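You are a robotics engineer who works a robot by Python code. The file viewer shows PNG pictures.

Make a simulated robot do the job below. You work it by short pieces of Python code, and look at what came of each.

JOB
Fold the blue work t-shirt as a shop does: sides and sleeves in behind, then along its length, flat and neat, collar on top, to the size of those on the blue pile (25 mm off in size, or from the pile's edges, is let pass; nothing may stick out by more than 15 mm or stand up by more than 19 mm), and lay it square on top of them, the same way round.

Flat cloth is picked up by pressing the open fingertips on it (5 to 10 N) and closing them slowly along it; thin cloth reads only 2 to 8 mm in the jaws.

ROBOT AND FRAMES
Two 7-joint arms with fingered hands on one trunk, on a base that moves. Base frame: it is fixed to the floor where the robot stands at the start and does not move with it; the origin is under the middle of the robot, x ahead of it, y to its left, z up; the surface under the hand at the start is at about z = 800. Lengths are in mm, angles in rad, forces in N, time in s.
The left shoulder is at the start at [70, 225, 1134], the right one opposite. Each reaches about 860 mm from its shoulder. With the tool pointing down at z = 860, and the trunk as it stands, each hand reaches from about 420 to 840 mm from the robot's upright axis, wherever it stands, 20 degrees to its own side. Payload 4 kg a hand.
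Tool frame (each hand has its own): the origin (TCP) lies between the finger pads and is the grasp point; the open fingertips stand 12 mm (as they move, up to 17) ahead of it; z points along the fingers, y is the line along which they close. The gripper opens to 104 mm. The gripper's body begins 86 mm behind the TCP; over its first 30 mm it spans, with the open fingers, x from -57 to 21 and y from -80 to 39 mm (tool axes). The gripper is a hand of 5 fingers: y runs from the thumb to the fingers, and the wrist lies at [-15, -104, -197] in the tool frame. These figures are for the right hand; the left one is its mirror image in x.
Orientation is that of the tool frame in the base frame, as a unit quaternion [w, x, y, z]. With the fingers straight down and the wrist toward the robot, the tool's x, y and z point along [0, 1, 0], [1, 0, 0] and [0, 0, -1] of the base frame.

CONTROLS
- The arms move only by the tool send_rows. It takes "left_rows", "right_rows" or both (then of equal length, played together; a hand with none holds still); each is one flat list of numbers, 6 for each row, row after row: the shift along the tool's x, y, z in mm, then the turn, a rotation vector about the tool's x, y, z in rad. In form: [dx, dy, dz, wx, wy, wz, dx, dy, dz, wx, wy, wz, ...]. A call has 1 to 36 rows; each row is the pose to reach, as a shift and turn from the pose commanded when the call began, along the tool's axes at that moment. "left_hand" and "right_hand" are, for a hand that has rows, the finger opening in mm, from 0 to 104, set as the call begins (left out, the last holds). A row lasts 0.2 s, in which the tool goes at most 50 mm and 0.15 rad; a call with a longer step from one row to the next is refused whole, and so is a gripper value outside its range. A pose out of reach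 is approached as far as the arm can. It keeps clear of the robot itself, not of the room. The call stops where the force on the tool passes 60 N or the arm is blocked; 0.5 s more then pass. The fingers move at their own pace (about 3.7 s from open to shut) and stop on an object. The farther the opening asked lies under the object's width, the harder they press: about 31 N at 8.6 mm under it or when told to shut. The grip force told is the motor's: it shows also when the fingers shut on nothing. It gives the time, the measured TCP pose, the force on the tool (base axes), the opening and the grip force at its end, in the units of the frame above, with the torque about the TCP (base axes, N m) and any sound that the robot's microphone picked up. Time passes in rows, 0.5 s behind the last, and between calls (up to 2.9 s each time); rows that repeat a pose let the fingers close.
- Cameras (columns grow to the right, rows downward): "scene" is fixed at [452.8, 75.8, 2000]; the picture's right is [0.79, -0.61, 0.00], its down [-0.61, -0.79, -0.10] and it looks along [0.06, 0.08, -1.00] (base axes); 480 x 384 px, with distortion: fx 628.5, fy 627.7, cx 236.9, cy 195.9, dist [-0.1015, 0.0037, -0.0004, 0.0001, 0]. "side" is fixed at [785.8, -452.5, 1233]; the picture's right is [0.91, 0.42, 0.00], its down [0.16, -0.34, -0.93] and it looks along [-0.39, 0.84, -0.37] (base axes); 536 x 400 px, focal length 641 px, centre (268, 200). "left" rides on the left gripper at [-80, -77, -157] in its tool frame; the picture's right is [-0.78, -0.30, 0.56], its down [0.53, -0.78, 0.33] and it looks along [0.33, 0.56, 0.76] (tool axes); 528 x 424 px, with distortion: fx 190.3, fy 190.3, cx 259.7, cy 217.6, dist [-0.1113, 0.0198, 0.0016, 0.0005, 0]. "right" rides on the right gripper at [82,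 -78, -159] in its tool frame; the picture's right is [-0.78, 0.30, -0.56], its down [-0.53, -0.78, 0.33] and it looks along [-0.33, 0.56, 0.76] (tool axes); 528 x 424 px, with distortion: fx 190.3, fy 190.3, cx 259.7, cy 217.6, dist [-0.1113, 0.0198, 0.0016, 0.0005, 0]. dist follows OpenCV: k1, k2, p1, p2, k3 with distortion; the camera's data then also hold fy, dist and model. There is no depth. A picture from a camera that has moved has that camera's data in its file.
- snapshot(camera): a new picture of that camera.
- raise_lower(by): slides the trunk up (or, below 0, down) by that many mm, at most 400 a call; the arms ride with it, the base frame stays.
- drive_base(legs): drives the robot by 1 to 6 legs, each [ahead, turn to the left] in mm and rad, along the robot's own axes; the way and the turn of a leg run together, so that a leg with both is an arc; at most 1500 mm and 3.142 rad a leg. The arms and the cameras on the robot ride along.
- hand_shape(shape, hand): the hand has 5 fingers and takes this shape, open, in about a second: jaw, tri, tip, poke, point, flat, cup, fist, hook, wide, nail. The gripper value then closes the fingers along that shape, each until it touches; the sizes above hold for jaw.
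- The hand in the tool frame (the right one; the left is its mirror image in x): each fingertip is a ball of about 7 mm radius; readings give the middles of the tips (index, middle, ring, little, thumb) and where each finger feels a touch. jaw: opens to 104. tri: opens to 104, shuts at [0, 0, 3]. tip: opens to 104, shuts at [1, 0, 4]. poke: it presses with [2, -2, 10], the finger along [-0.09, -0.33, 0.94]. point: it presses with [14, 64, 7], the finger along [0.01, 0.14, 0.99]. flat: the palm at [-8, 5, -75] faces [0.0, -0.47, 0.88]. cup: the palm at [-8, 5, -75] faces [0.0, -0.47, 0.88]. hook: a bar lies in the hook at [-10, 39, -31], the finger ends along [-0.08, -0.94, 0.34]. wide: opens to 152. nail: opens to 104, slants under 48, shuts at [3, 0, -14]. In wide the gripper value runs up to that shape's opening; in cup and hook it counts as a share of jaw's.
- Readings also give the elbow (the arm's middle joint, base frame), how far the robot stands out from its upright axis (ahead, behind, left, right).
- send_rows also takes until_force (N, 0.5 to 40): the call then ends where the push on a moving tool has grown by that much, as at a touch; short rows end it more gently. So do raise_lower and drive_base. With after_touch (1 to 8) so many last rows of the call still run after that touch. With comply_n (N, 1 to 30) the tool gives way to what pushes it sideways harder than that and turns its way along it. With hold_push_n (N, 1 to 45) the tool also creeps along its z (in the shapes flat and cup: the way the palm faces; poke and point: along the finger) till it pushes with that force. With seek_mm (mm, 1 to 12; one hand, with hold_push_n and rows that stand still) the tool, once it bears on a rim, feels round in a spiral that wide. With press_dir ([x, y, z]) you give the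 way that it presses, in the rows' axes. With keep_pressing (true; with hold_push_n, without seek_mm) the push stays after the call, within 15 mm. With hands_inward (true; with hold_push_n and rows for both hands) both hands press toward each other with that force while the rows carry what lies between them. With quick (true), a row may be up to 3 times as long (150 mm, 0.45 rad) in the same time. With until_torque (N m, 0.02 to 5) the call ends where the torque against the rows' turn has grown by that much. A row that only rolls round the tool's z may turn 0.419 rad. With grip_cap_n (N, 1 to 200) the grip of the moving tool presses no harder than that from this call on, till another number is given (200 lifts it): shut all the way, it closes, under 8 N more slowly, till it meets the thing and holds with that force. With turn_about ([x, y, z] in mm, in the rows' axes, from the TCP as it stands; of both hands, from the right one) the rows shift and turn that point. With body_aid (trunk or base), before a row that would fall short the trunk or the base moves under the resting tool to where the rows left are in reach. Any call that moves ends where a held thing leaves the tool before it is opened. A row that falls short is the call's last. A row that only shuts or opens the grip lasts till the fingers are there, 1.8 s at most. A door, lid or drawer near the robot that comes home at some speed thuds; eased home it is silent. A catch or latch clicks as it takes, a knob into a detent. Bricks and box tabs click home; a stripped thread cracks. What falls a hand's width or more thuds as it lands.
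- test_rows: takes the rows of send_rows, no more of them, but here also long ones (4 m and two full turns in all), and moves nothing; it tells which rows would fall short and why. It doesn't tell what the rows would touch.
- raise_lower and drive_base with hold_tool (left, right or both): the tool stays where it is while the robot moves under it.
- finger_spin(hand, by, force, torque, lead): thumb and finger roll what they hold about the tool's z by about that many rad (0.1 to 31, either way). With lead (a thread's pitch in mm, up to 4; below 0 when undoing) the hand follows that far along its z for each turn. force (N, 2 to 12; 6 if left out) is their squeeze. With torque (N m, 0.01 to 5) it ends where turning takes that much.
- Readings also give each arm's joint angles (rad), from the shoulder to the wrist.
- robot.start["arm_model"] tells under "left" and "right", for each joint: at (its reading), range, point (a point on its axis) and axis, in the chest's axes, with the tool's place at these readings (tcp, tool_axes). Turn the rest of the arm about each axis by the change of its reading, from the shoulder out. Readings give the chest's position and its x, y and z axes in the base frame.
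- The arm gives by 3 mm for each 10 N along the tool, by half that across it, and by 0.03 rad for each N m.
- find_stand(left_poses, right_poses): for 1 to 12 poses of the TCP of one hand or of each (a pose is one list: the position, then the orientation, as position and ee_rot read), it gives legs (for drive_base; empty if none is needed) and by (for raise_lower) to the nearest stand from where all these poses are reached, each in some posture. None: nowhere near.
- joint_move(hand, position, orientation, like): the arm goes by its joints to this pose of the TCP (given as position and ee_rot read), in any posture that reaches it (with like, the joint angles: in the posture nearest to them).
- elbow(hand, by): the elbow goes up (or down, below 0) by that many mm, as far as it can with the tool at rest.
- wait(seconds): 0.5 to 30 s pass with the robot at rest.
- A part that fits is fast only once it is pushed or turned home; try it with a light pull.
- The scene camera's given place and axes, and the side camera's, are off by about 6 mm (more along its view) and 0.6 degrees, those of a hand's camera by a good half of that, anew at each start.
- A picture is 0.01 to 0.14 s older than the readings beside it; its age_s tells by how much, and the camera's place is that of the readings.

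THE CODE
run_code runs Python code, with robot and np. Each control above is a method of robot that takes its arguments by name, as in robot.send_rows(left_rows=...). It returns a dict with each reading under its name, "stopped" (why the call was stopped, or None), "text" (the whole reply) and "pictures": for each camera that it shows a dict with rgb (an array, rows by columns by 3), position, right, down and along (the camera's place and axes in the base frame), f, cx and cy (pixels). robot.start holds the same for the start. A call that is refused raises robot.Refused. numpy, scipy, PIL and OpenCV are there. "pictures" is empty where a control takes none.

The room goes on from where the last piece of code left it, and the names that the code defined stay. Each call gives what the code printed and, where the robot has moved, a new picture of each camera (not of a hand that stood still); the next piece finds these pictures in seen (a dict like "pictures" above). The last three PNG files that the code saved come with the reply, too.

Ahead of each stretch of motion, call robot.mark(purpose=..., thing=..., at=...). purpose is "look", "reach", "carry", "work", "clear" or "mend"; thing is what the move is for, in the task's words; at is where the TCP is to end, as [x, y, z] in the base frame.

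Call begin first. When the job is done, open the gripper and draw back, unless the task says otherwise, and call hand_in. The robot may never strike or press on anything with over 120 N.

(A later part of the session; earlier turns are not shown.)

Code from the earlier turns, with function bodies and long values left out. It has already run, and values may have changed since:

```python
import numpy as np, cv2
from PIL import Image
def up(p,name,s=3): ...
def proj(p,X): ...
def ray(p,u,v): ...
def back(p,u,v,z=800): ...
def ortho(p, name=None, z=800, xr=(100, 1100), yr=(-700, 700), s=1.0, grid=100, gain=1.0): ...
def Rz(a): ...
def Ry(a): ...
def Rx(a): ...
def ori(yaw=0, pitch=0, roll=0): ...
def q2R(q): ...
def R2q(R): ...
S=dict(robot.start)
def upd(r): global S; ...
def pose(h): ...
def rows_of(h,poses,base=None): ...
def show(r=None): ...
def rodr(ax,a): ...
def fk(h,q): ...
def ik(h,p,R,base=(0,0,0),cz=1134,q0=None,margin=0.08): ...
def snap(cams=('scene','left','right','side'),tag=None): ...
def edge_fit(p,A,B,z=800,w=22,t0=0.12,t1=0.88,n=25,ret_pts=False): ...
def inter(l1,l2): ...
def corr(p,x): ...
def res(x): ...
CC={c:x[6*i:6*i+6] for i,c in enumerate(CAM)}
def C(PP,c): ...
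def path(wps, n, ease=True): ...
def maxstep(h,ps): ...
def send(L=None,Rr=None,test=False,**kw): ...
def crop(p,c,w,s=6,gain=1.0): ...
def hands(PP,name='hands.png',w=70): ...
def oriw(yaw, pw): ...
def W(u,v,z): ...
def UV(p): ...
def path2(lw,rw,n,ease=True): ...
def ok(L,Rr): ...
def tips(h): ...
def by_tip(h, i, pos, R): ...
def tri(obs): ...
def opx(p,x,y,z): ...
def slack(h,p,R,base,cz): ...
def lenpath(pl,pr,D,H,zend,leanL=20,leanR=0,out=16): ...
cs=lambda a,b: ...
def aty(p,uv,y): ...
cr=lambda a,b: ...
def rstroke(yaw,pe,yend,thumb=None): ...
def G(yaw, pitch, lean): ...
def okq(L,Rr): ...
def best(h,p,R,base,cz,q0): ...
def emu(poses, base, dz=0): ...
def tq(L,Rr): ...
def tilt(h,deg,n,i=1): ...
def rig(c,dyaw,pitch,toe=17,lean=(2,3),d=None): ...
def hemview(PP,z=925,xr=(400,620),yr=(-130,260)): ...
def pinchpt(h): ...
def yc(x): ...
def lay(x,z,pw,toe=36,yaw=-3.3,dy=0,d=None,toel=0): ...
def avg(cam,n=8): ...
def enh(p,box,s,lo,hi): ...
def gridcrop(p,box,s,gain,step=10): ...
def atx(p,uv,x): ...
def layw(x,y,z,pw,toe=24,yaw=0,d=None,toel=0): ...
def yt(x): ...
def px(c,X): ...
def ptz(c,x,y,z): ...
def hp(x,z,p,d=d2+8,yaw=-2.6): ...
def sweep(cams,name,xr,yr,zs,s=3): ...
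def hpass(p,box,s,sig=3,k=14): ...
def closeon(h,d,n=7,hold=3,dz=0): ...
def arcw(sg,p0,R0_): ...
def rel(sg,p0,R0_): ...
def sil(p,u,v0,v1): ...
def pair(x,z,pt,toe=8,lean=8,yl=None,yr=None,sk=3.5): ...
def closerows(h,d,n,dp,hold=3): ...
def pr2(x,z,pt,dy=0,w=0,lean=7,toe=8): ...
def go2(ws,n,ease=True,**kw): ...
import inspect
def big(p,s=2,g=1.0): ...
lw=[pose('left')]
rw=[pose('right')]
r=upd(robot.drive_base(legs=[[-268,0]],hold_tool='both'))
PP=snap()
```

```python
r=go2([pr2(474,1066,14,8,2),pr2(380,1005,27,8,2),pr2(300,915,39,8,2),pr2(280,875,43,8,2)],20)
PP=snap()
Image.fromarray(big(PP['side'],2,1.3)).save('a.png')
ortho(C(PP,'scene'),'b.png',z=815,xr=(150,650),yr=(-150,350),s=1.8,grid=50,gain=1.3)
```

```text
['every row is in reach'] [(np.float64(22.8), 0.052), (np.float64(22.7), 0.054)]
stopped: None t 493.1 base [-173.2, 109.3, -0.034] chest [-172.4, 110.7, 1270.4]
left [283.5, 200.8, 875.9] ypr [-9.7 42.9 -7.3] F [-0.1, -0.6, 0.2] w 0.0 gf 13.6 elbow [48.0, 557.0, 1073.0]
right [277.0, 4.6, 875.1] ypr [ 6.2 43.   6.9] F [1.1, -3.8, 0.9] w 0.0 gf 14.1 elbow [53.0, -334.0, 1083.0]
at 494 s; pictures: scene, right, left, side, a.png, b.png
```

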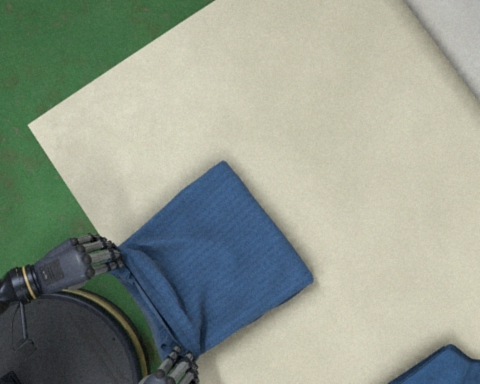

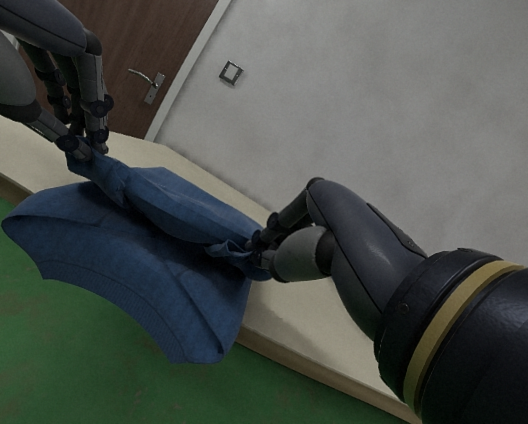

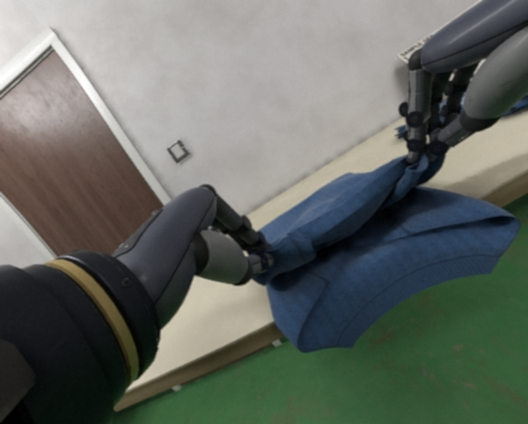

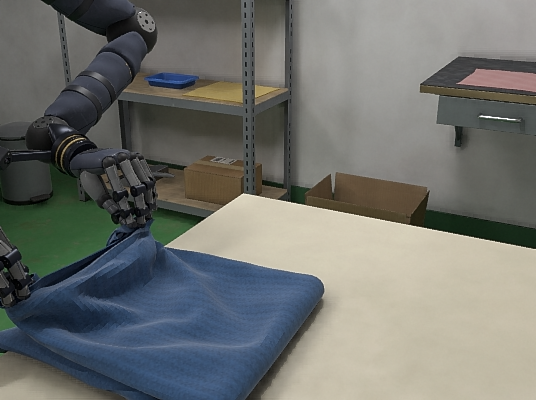

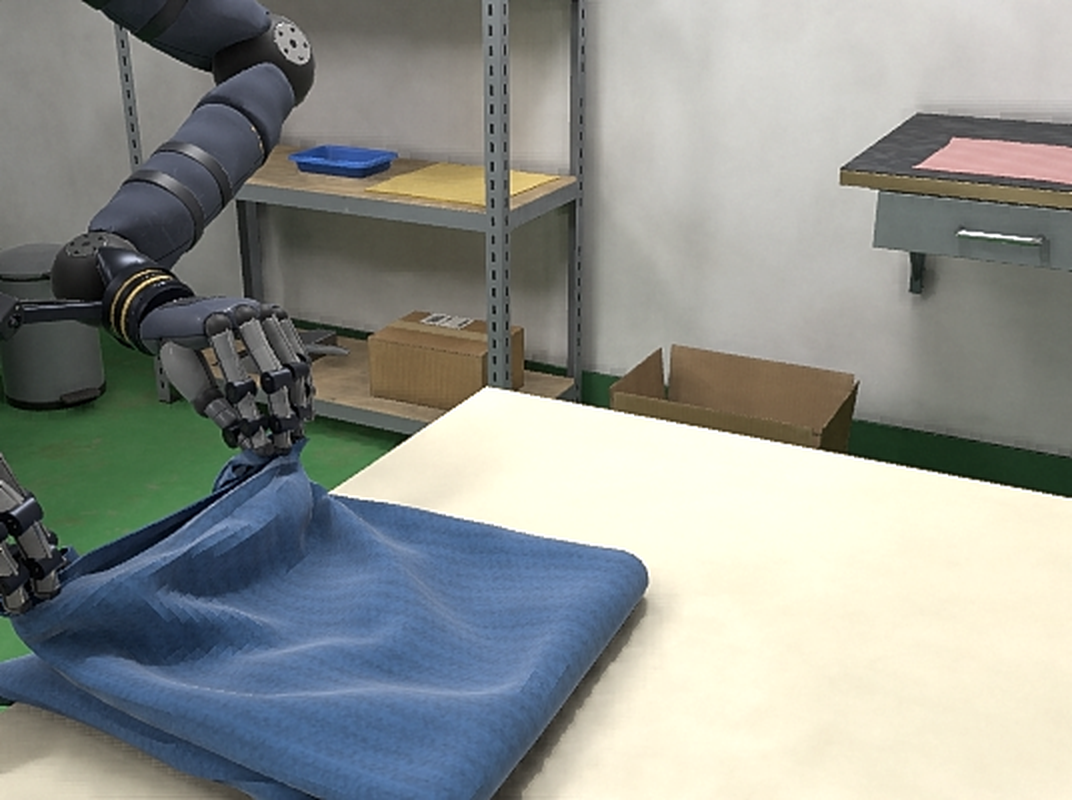

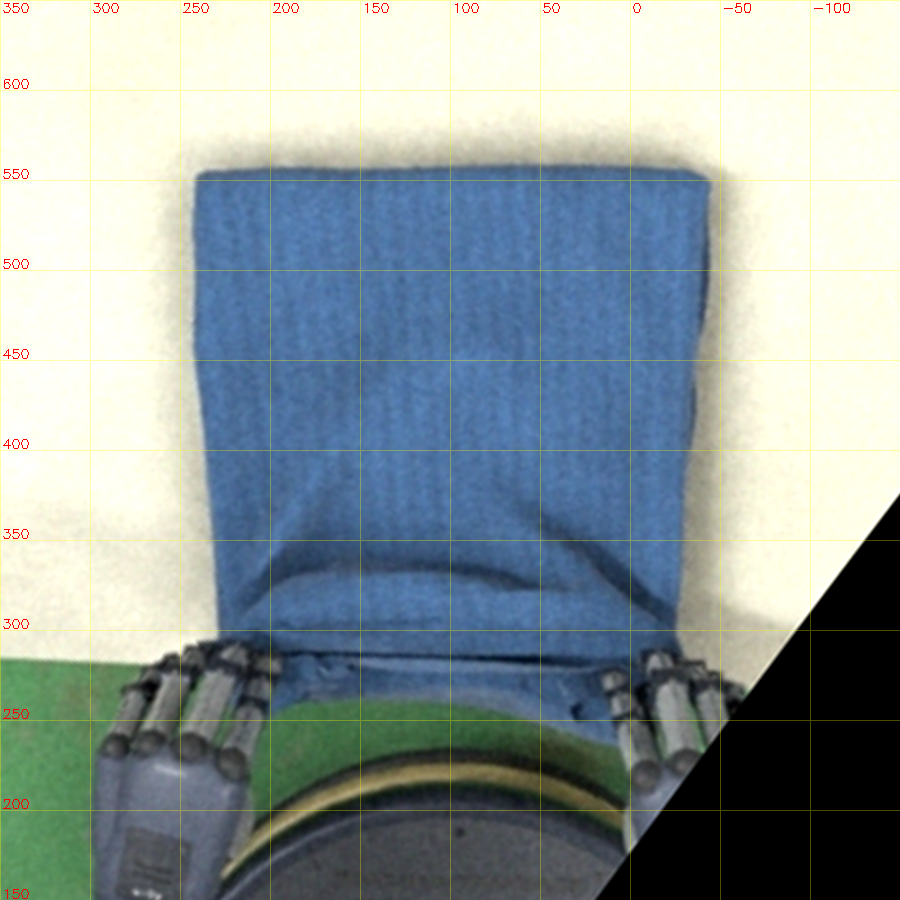

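```python
PL=avg('left',6); PR=avg('right',6)
Image.fromarray(gridcrop(PL,(230,120,528,370),4,1.6)).save('a.png')
Image.fromarray(gridcrop(PR,(0,120,300,380),4,2.2)).save('b.png')
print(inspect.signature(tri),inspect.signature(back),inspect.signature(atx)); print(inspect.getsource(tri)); print(CC)
```

```text
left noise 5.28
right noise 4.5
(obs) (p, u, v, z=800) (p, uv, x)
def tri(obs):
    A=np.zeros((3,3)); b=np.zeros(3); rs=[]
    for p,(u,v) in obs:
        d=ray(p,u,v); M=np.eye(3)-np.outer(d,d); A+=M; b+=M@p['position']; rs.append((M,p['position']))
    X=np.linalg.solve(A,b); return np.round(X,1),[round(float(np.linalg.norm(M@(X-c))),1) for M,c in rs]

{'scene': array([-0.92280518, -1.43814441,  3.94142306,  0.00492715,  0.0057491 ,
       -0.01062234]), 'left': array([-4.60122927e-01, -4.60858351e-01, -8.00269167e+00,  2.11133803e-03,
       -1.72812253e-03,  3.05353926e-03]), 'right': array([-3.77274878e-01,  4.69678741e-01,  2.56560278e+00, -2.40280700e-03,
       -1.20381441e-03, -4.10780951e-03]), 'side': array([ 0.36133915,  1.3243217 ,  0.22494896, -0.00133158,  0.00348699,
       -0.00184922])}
at 498 s; pictures: a.png, b.png
```

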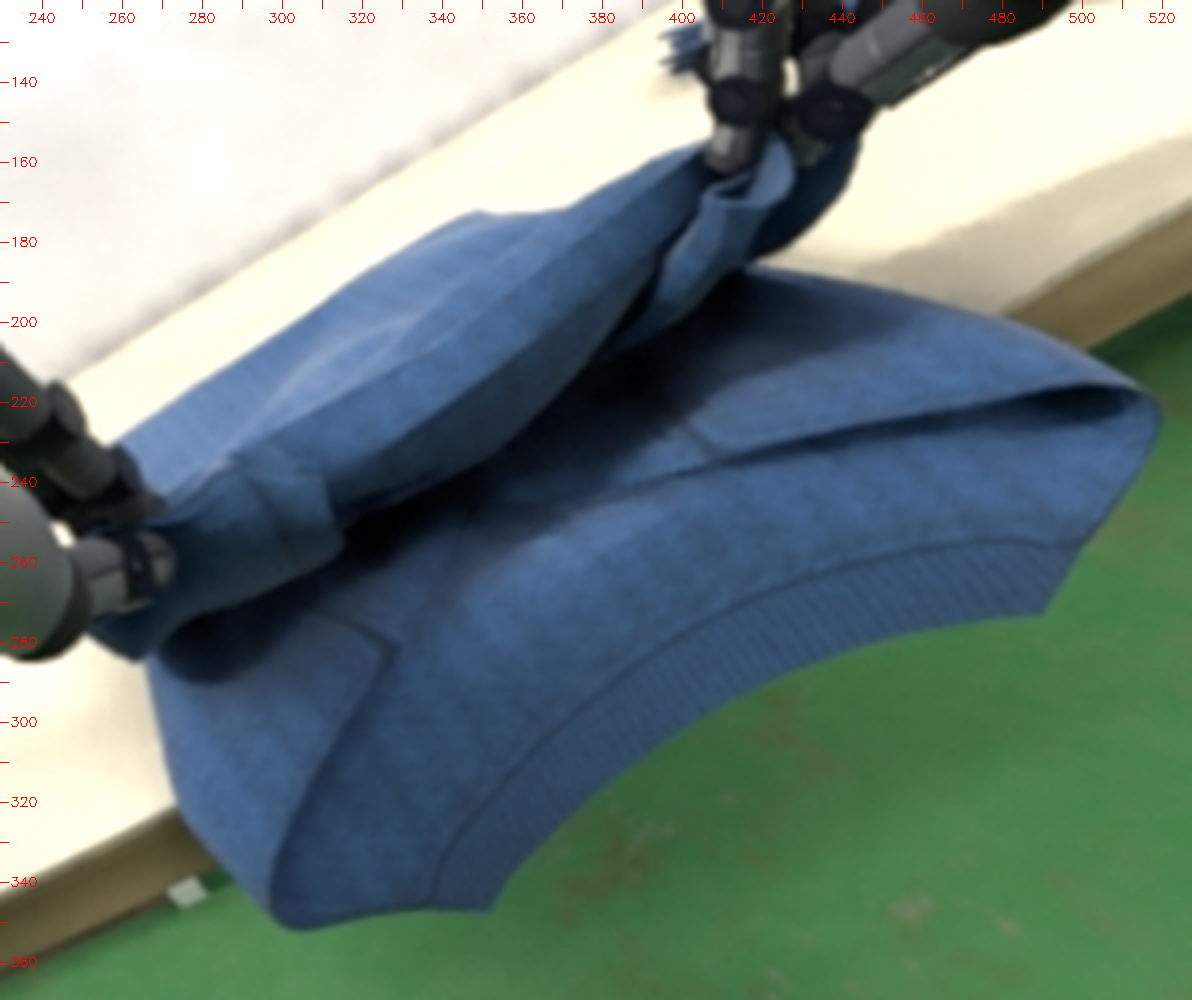

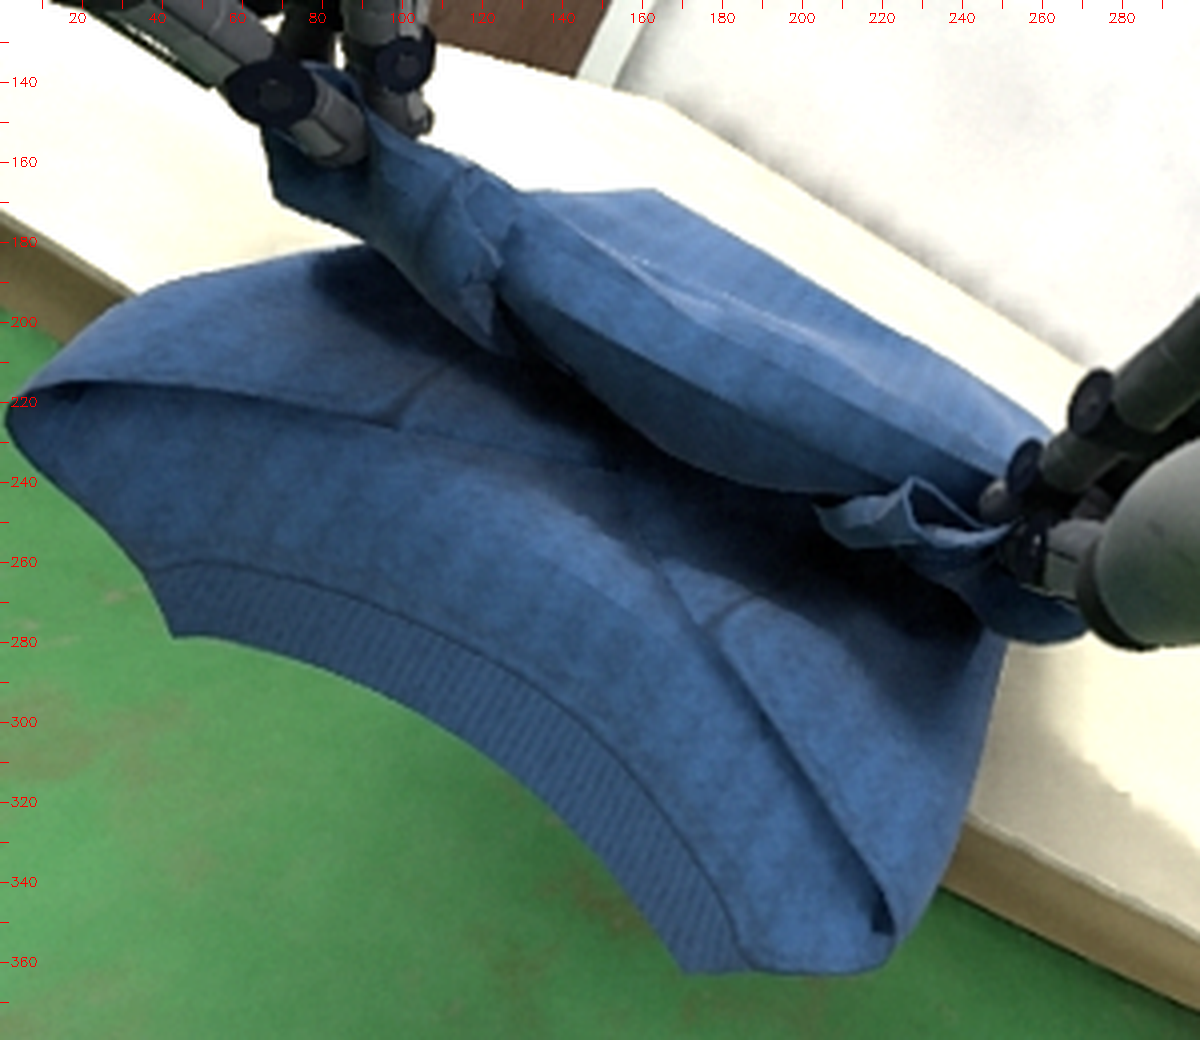

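```python
A=corr(PL,CC['left']); B=corr(PR,CC['right'])
for n,a,b in [('Lsh',(301,351),(2,224)),('Rsh',(519,222),(221,359)),('Lcol',(352,347),(43,279)),('Rcol',(490,272),(170,362)),('Lcolb',(337,345),(36,261)),('Rcolb',(499,256),(186,361)),('Lseam',(329,281),(97,226)),('Rseam',(410,234),(176,277)),('Lflap tip',(315,254),(122,205)),('Lflap top',(288,234),(117,162)),('Rflap',(405,169),(227,239)),('Rflap tip',(385,207),(204,247))]:
    print(n,tri([(A,a),(B,b)]))
for h in('left','right'): print(h,np.round(tips(h),0),S[h+'_touch'])
```

```text
Lsh (array([240.4, 217.8, 784.9]), [0.5, 0.5])
Rsh (array([224. ,  -9.6, 792.7]), [1.2, 1.2])
Lcol (array([246.9, 174.2, 744.5]), [0.9, 0.9])
Rcol (array([226.4,  25.8, 757.5]), [1.1, 1.1])
Lcolb (array([246.9, 186.2, 759.3]), [0.2, 0.2])
Rcolb (array([225.4,  14.4, 769.8]), [1.1, 1.1])
Lseam (array([274.2, 157.9, 810.7]), [1.2, 1.2])
Rseam (array([265.8,  61.5, 812.6]), [0.5, 0.5])
Lflap tip (array([296.4, 154.2, 834. ]), [1.6, 1.6])
Lflap top (array([281.8, 168.3, 877.9]), [1.1, 1.1])
Rflap (array([268.1,  38.6, 874.7]), [0.9, 0.9])
Rflap tip (array([303. ,  54.1, 835.6]), [0.9, 0.9])
left [[287. 194. 875.]
 [292. 209. 872.]
 [291. 227. 874.]
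 [288. 245. 882.]
 [279. 201. 867.]] [None, [14.8, 30.2, 11.6], None, None, None]
right [[278.  11. 874.]
 [288.  -7. 874.]
 [282. -23. 873.]
 [277. -39. 882.]
 [275.   3. 868.]] [None, [-10.2, 2.6, 11.7], None, None, None]
at 498 s; pictures: none, as the robot has not moved
```

```python
lw=[pose('left'),(np.array([270,200.5,855.]),ori(-10,47,-7)),(np.array([263,200.5,836.]),ori(-10,50,-7))]
rw=[pose('right'),(np.array([262,4.5,855.]),ori(6,47,7)),(np.array([253,4.5,836.]),ori(6,50,7))]
L,R_=path2(lw,rw,6)
if ok(L,R_): r=send(L,R_)
PP=snap()
Image.fromarray(big(PP['side'],2,1.3)).save('a.png')
ortho(C(PP,'scene'),'b.png',z=815,xr=(150,650),yr=(-150,350),s=1.8,grid=50,gain=1.3)
PL=avg('left',6); PR=avg('right',6)
Image.fromarray(np.vstack([gridcrop(PL,(228,120,528,340),3,1.6),gridcrop(PR,(0,120,300,340),3,2.2)])).save('c.png')
```

```text
['every row is in reach'] [(np.float64(9.2), 0.027), (np.float64(9.3), 0.026)]
stopped: None t 499.9 base [-173.2, 109.3, -0.034] chest [-172.6, 110.6, 1269.6]
left [262.7, 200.3, 836.1] ypr [-10.3  50.1  -6.6] F [-0.4, 0.8, 0.8] w 0.0 gf 14.0 elbow [35.0, 538.0, 1045.0]
right [253.6, 4.4, 835.7] ypr [ 5.6 49.6  7.1] F [2.1, -2.1, 0.0] w 0.0 gf 13.9 elbow [40.0, -315.0, 1052.0]
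left noise 5.59
right noise 2.67
at 504 s; pictures: scene, right, left, side, a.png, b.png, c.png
```

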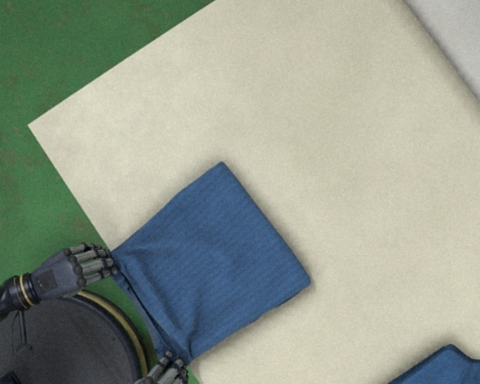

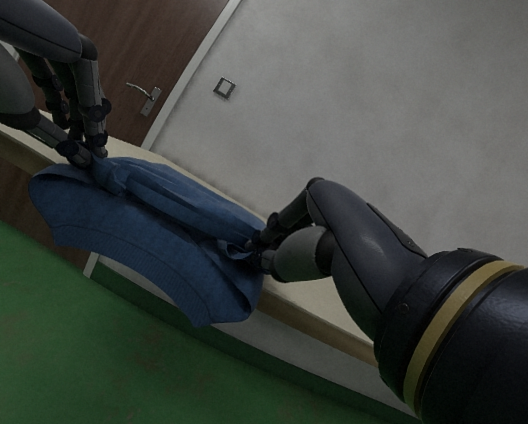

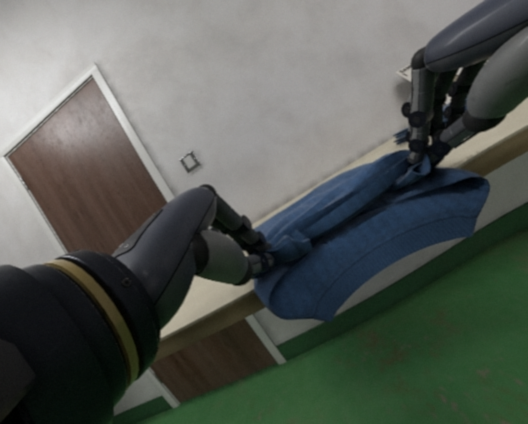

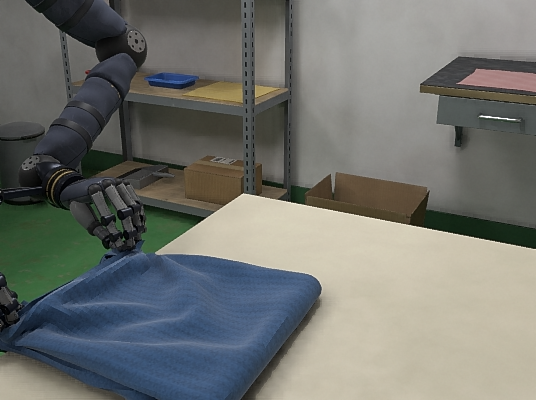

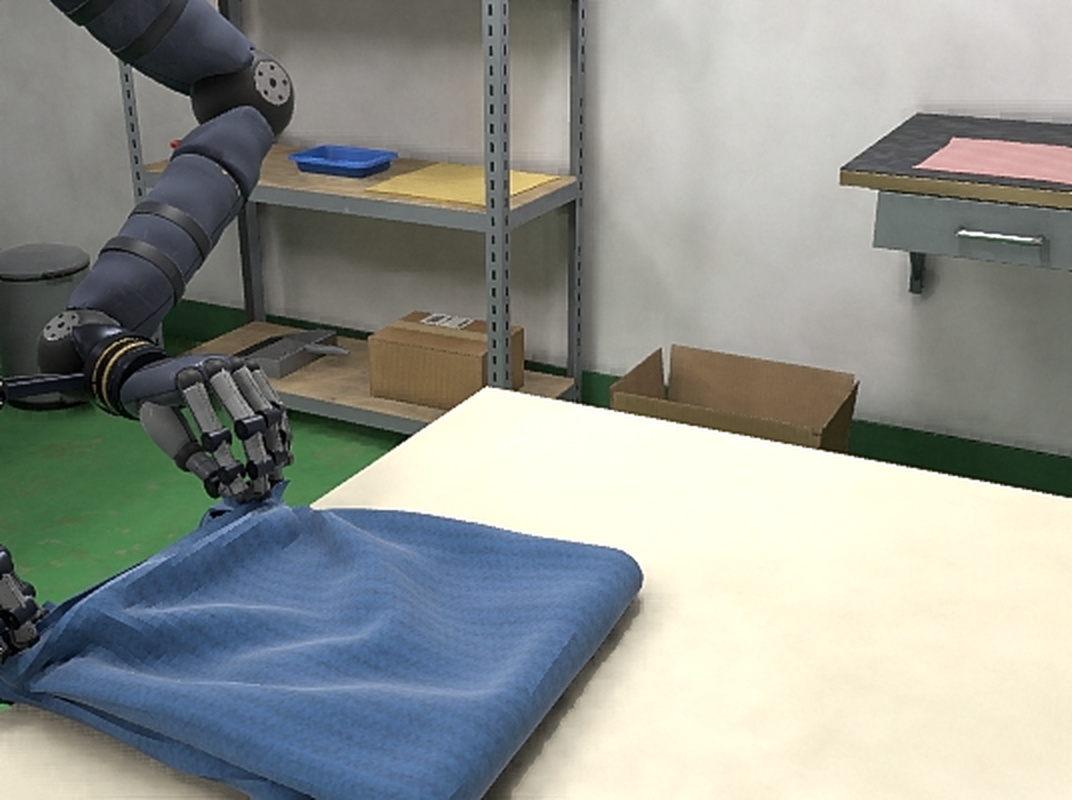

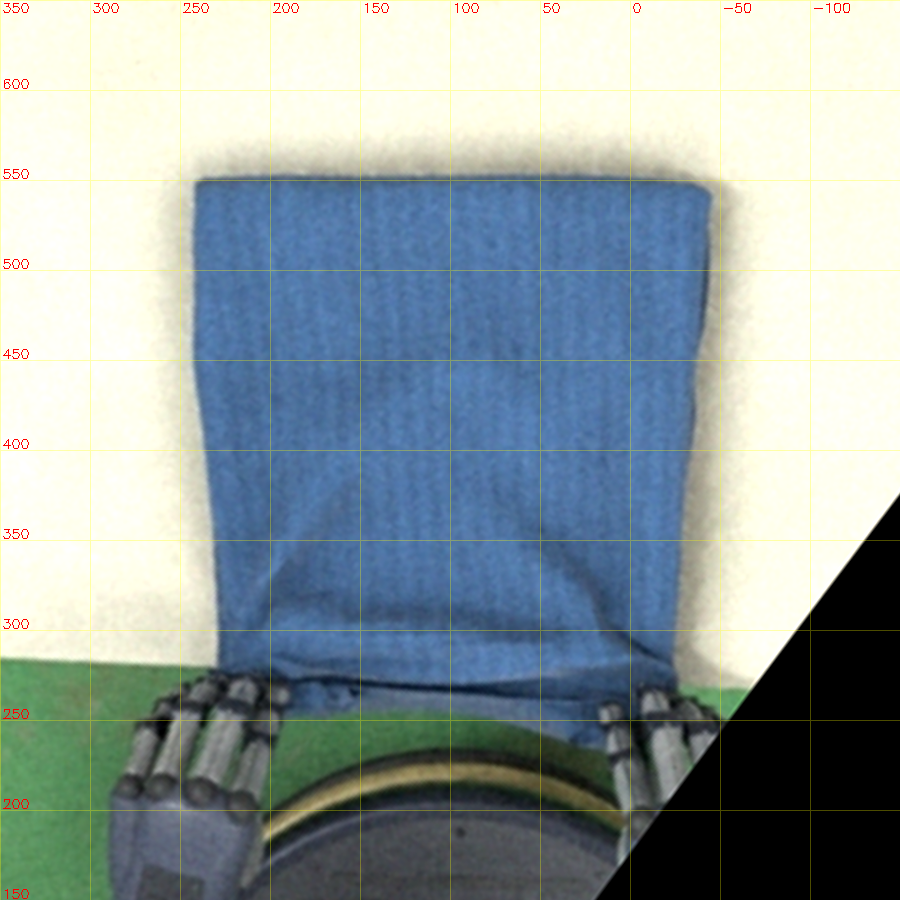

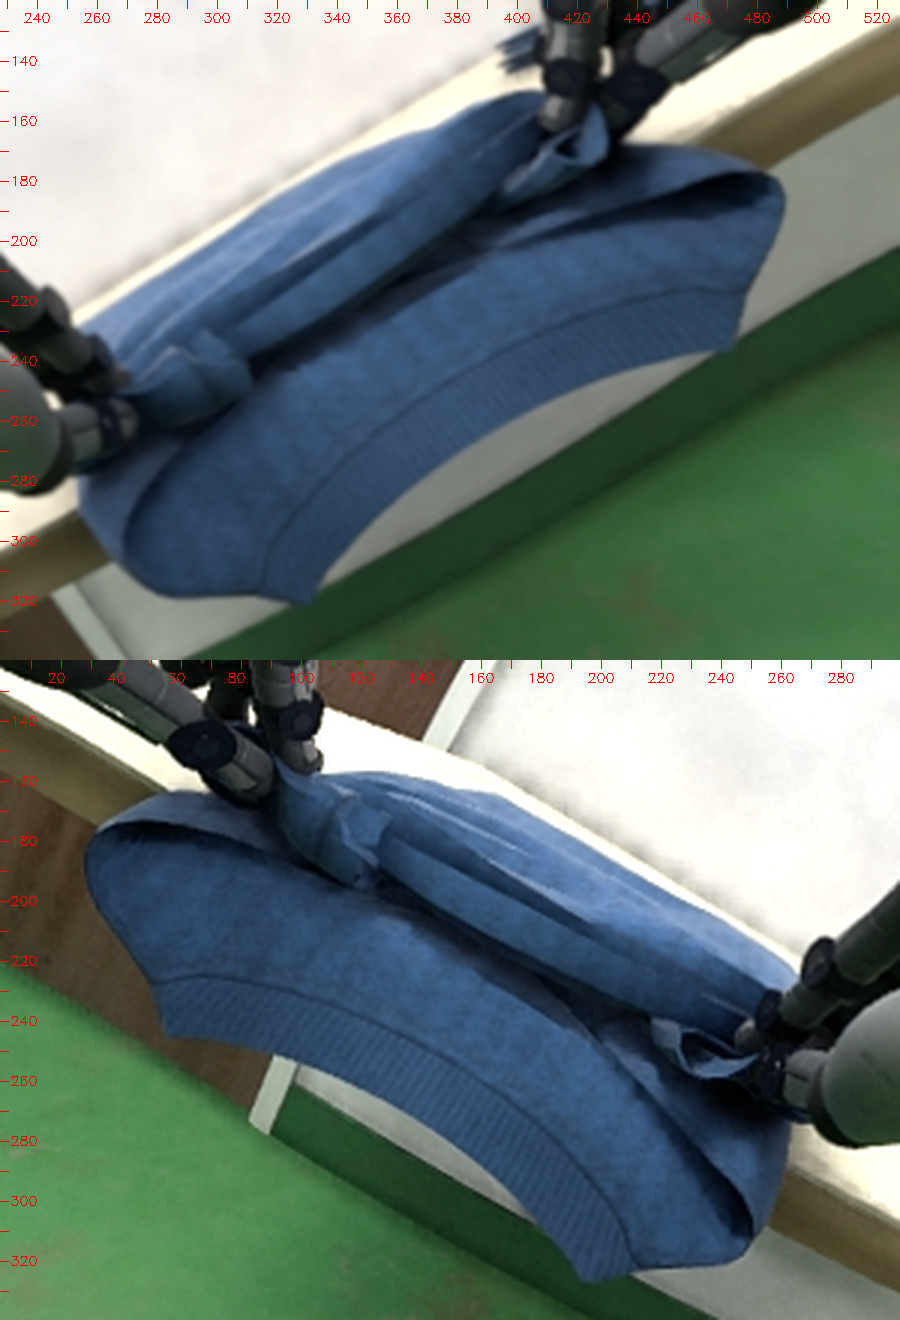

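```python
def gp(pt,xl=262,xr=251,z=808,yl=198,yr=8,toe=8,lean=7,dx=0):
    return (np.array([xl+dx,yl,z]),ori(-2.5-toe,pt,-lean)),(np.array([xr+dx,yr,z]),ori(-2.5+toe,pt,lean))
b0=(-173.2,109.3,np.degrees(-0.034))
for dz in (0,-80,-160,-240):
  for pt in (60,70,80,90):
    ws=[gp(pt,z=780,dx=-50),gp(pt,z=780),gp(pt)]
    L=emu([w[0] for w in ws],b0,dz); R_=emu([w[1] for w in ws],b0,dz)
    print(dz,pt,[t[:150] for t in tq(L,R_)][:2])
```

```text
0 60 ['every row is in reach']
0 70 ['every row is in reach']
0 80 ['every row is in reach']
0 90 ['every row is in reach']
-80 60 ['every row is in reach']
-80 70 ['every row is in reach']
-80 80 ['every row is in reach']
-80 90 ['every row is in reach']
-160 60 ['every row is in reach']
-160 70 ['every row is in reach']
-160 80 ['every row is in reach']
-160 90 ['every row is in reach']
-240 60 ['every row is in reach']
-240 70 ['every row is in reach']
-240 80 ['every row is in reach']
-240 90 ['every row is in reach']
at 510 s; pictures: scene, side
```

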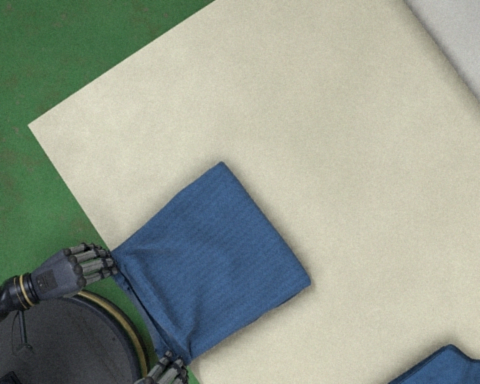

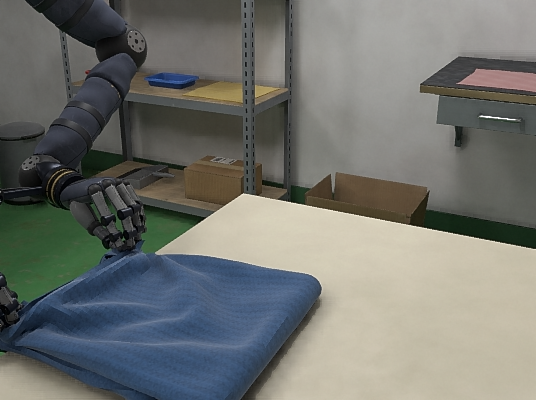

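```python
robot.mark(purpose='clear',thing='hem of the blue t-shirt',at=[232,200,862])
out={}
for h in('left','right'):
    p,R=pose(h); th=p+R@np.array([0,-9.2,3.1]); rows=[]
    for k in range(1,12):
        t=0.2*k; op=min(64,28*t); s=np.clip((t-0.5)/1.7,0,1); s=s*s*(3-2*s)
        q=th+np.array([-52*s,1.5*s,-1*s])
        rows.append((q-R@np.array([0,-(8.5+op/2),2.6]),R))
    out[h]=rows
print(np.round([a[0] for a in out['left']]))
if ok(out['left'],out['right']): r=send(out['left'],out['right'],left_hand=64,right_hand=64)
PP=snap()
Image.fromarray(big(PP['side'],2,1.3)).save('a.png')
ortho(C(PP,'scene'),'b.png',z=815,xr=(150,650),yr=(-150,350),s=1.8,grid=50,gain=1.3)
PL=avg('left',6); PR=avg('right',6)
Image.fromarray(np.vstack([gridcrop(PL,(228,120,528,340),3,1.6),gridcrop(PR,(0,120,300,340),3,2.2)])).save('c.png')
```

```text
[[264. 200. 837.]
 [266. 200. 840.]
 [267. 199. 842.]
 [265. 199. 844.]
 [261. 199. 846.]
 [254. 199. 848.]
 [247. 199. 850.]
 [240. 199. 852.]
 [234. 199. 854.]
 [230. 198. 856.]
 [230. 198. 858.]]
['every row is in reach'] [(np.float64(7.6), 0), (np.float64(7.6), 0)]
stopped: None t 513.3 base [-173.2, 109.3, -0.034] chest [-172.5, 110.8, 1270.7]
left [230.1, 199.0, 857.6] ypr [-10.3  50.1  -6.6] F [1.6, 0.8, -0.4] w 62.3 gf 0.1 elbow [24.0, 548.0, 1050.0]
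right [221.3, 8.3, 857.5] ypr [ 5.6 49.6  7.1] F [-0.2, -2.9, 0.7] w 63.8 gf 0.1 elbow [29.0, -323.0, 1054.0]
left noise 2.2
right noise 2.92
at 514 s; pictures: scene, right, left, side, a.png, b.png, c.png
```

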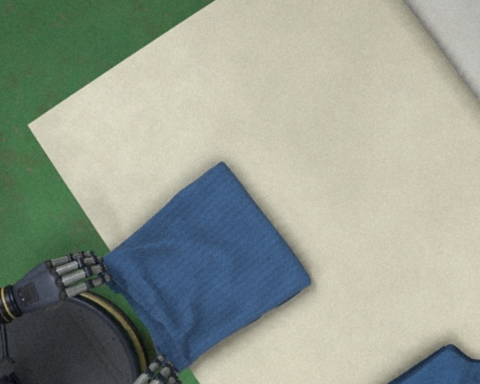

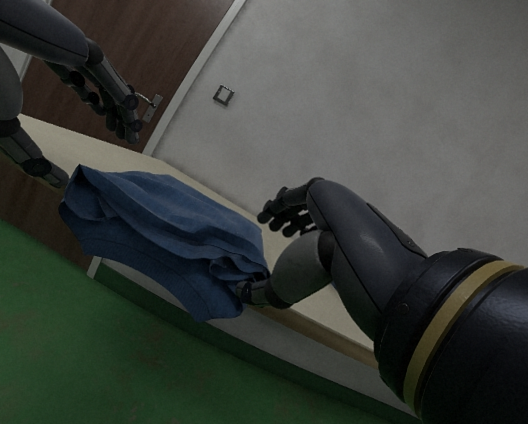

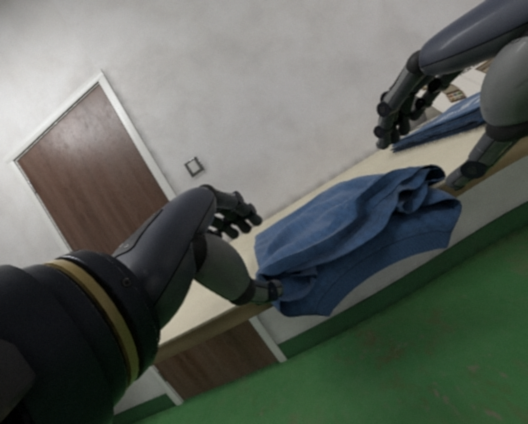

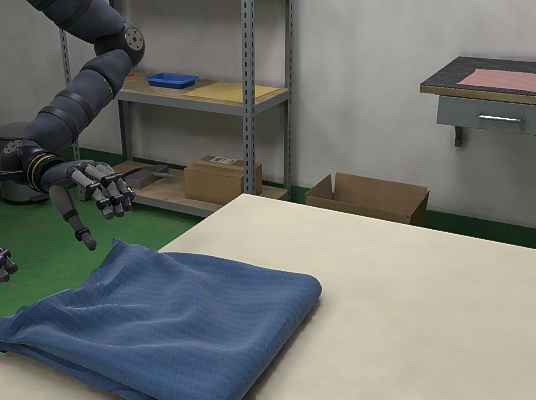

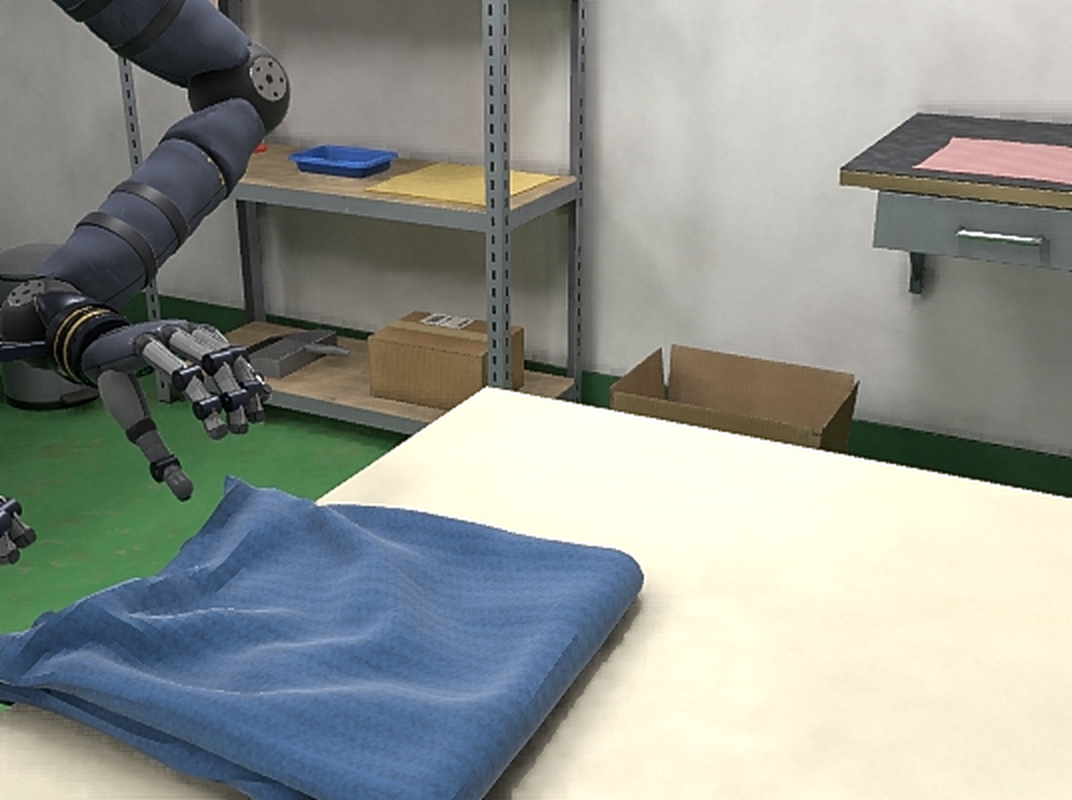

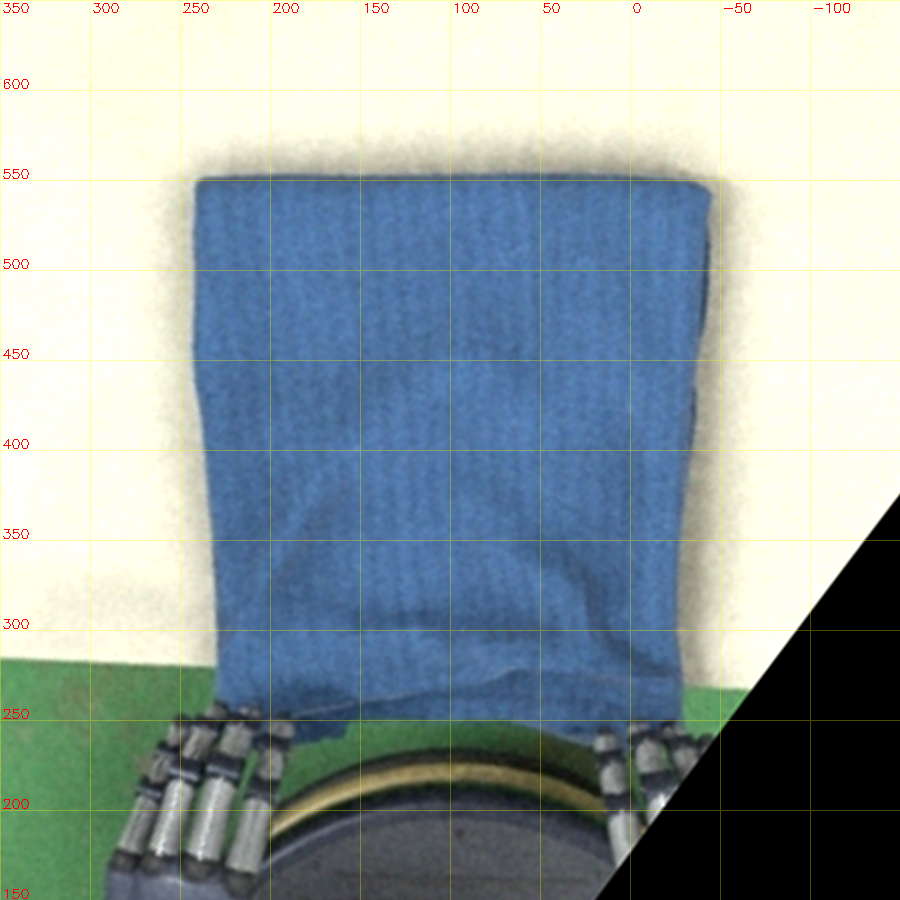

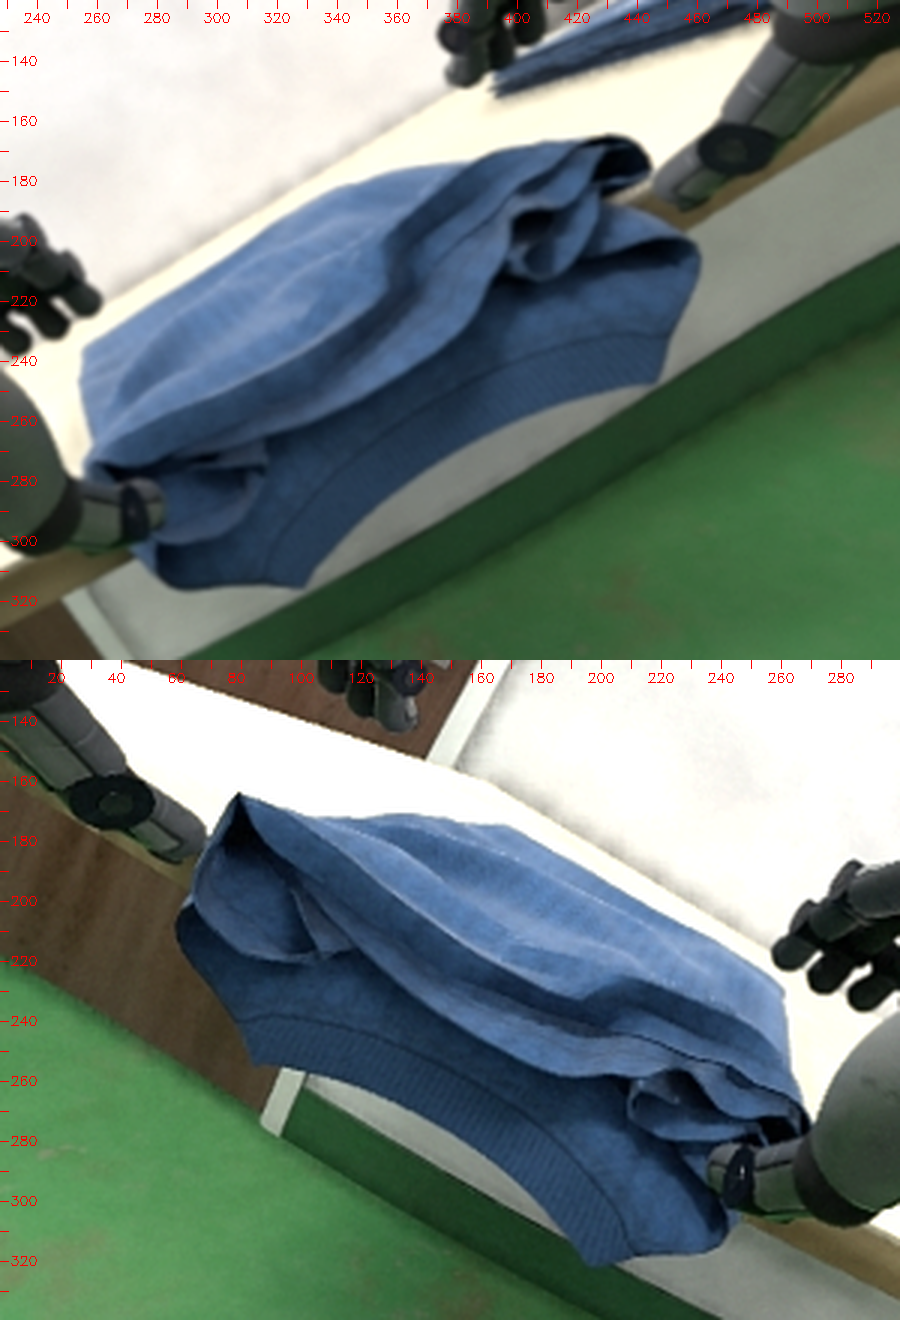

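```python
PS=avg('side',8); PC=avg('scene',12)
Image.fromarray(gridcrop(PS,(0,225,200,400),5,1.8)).save('a.png')
Image.fromarray(gridcrop(PL,(340,150,480,260),7,1.7)).save('b.png')
Image.fromarray(gridcrop(PR,(150,200,290,330),7,2.3)).save('c.png')
```

```text
side noise 0.63
scene noise 2.43
at 514 s; pictures: a.png, b.png, c.png
```

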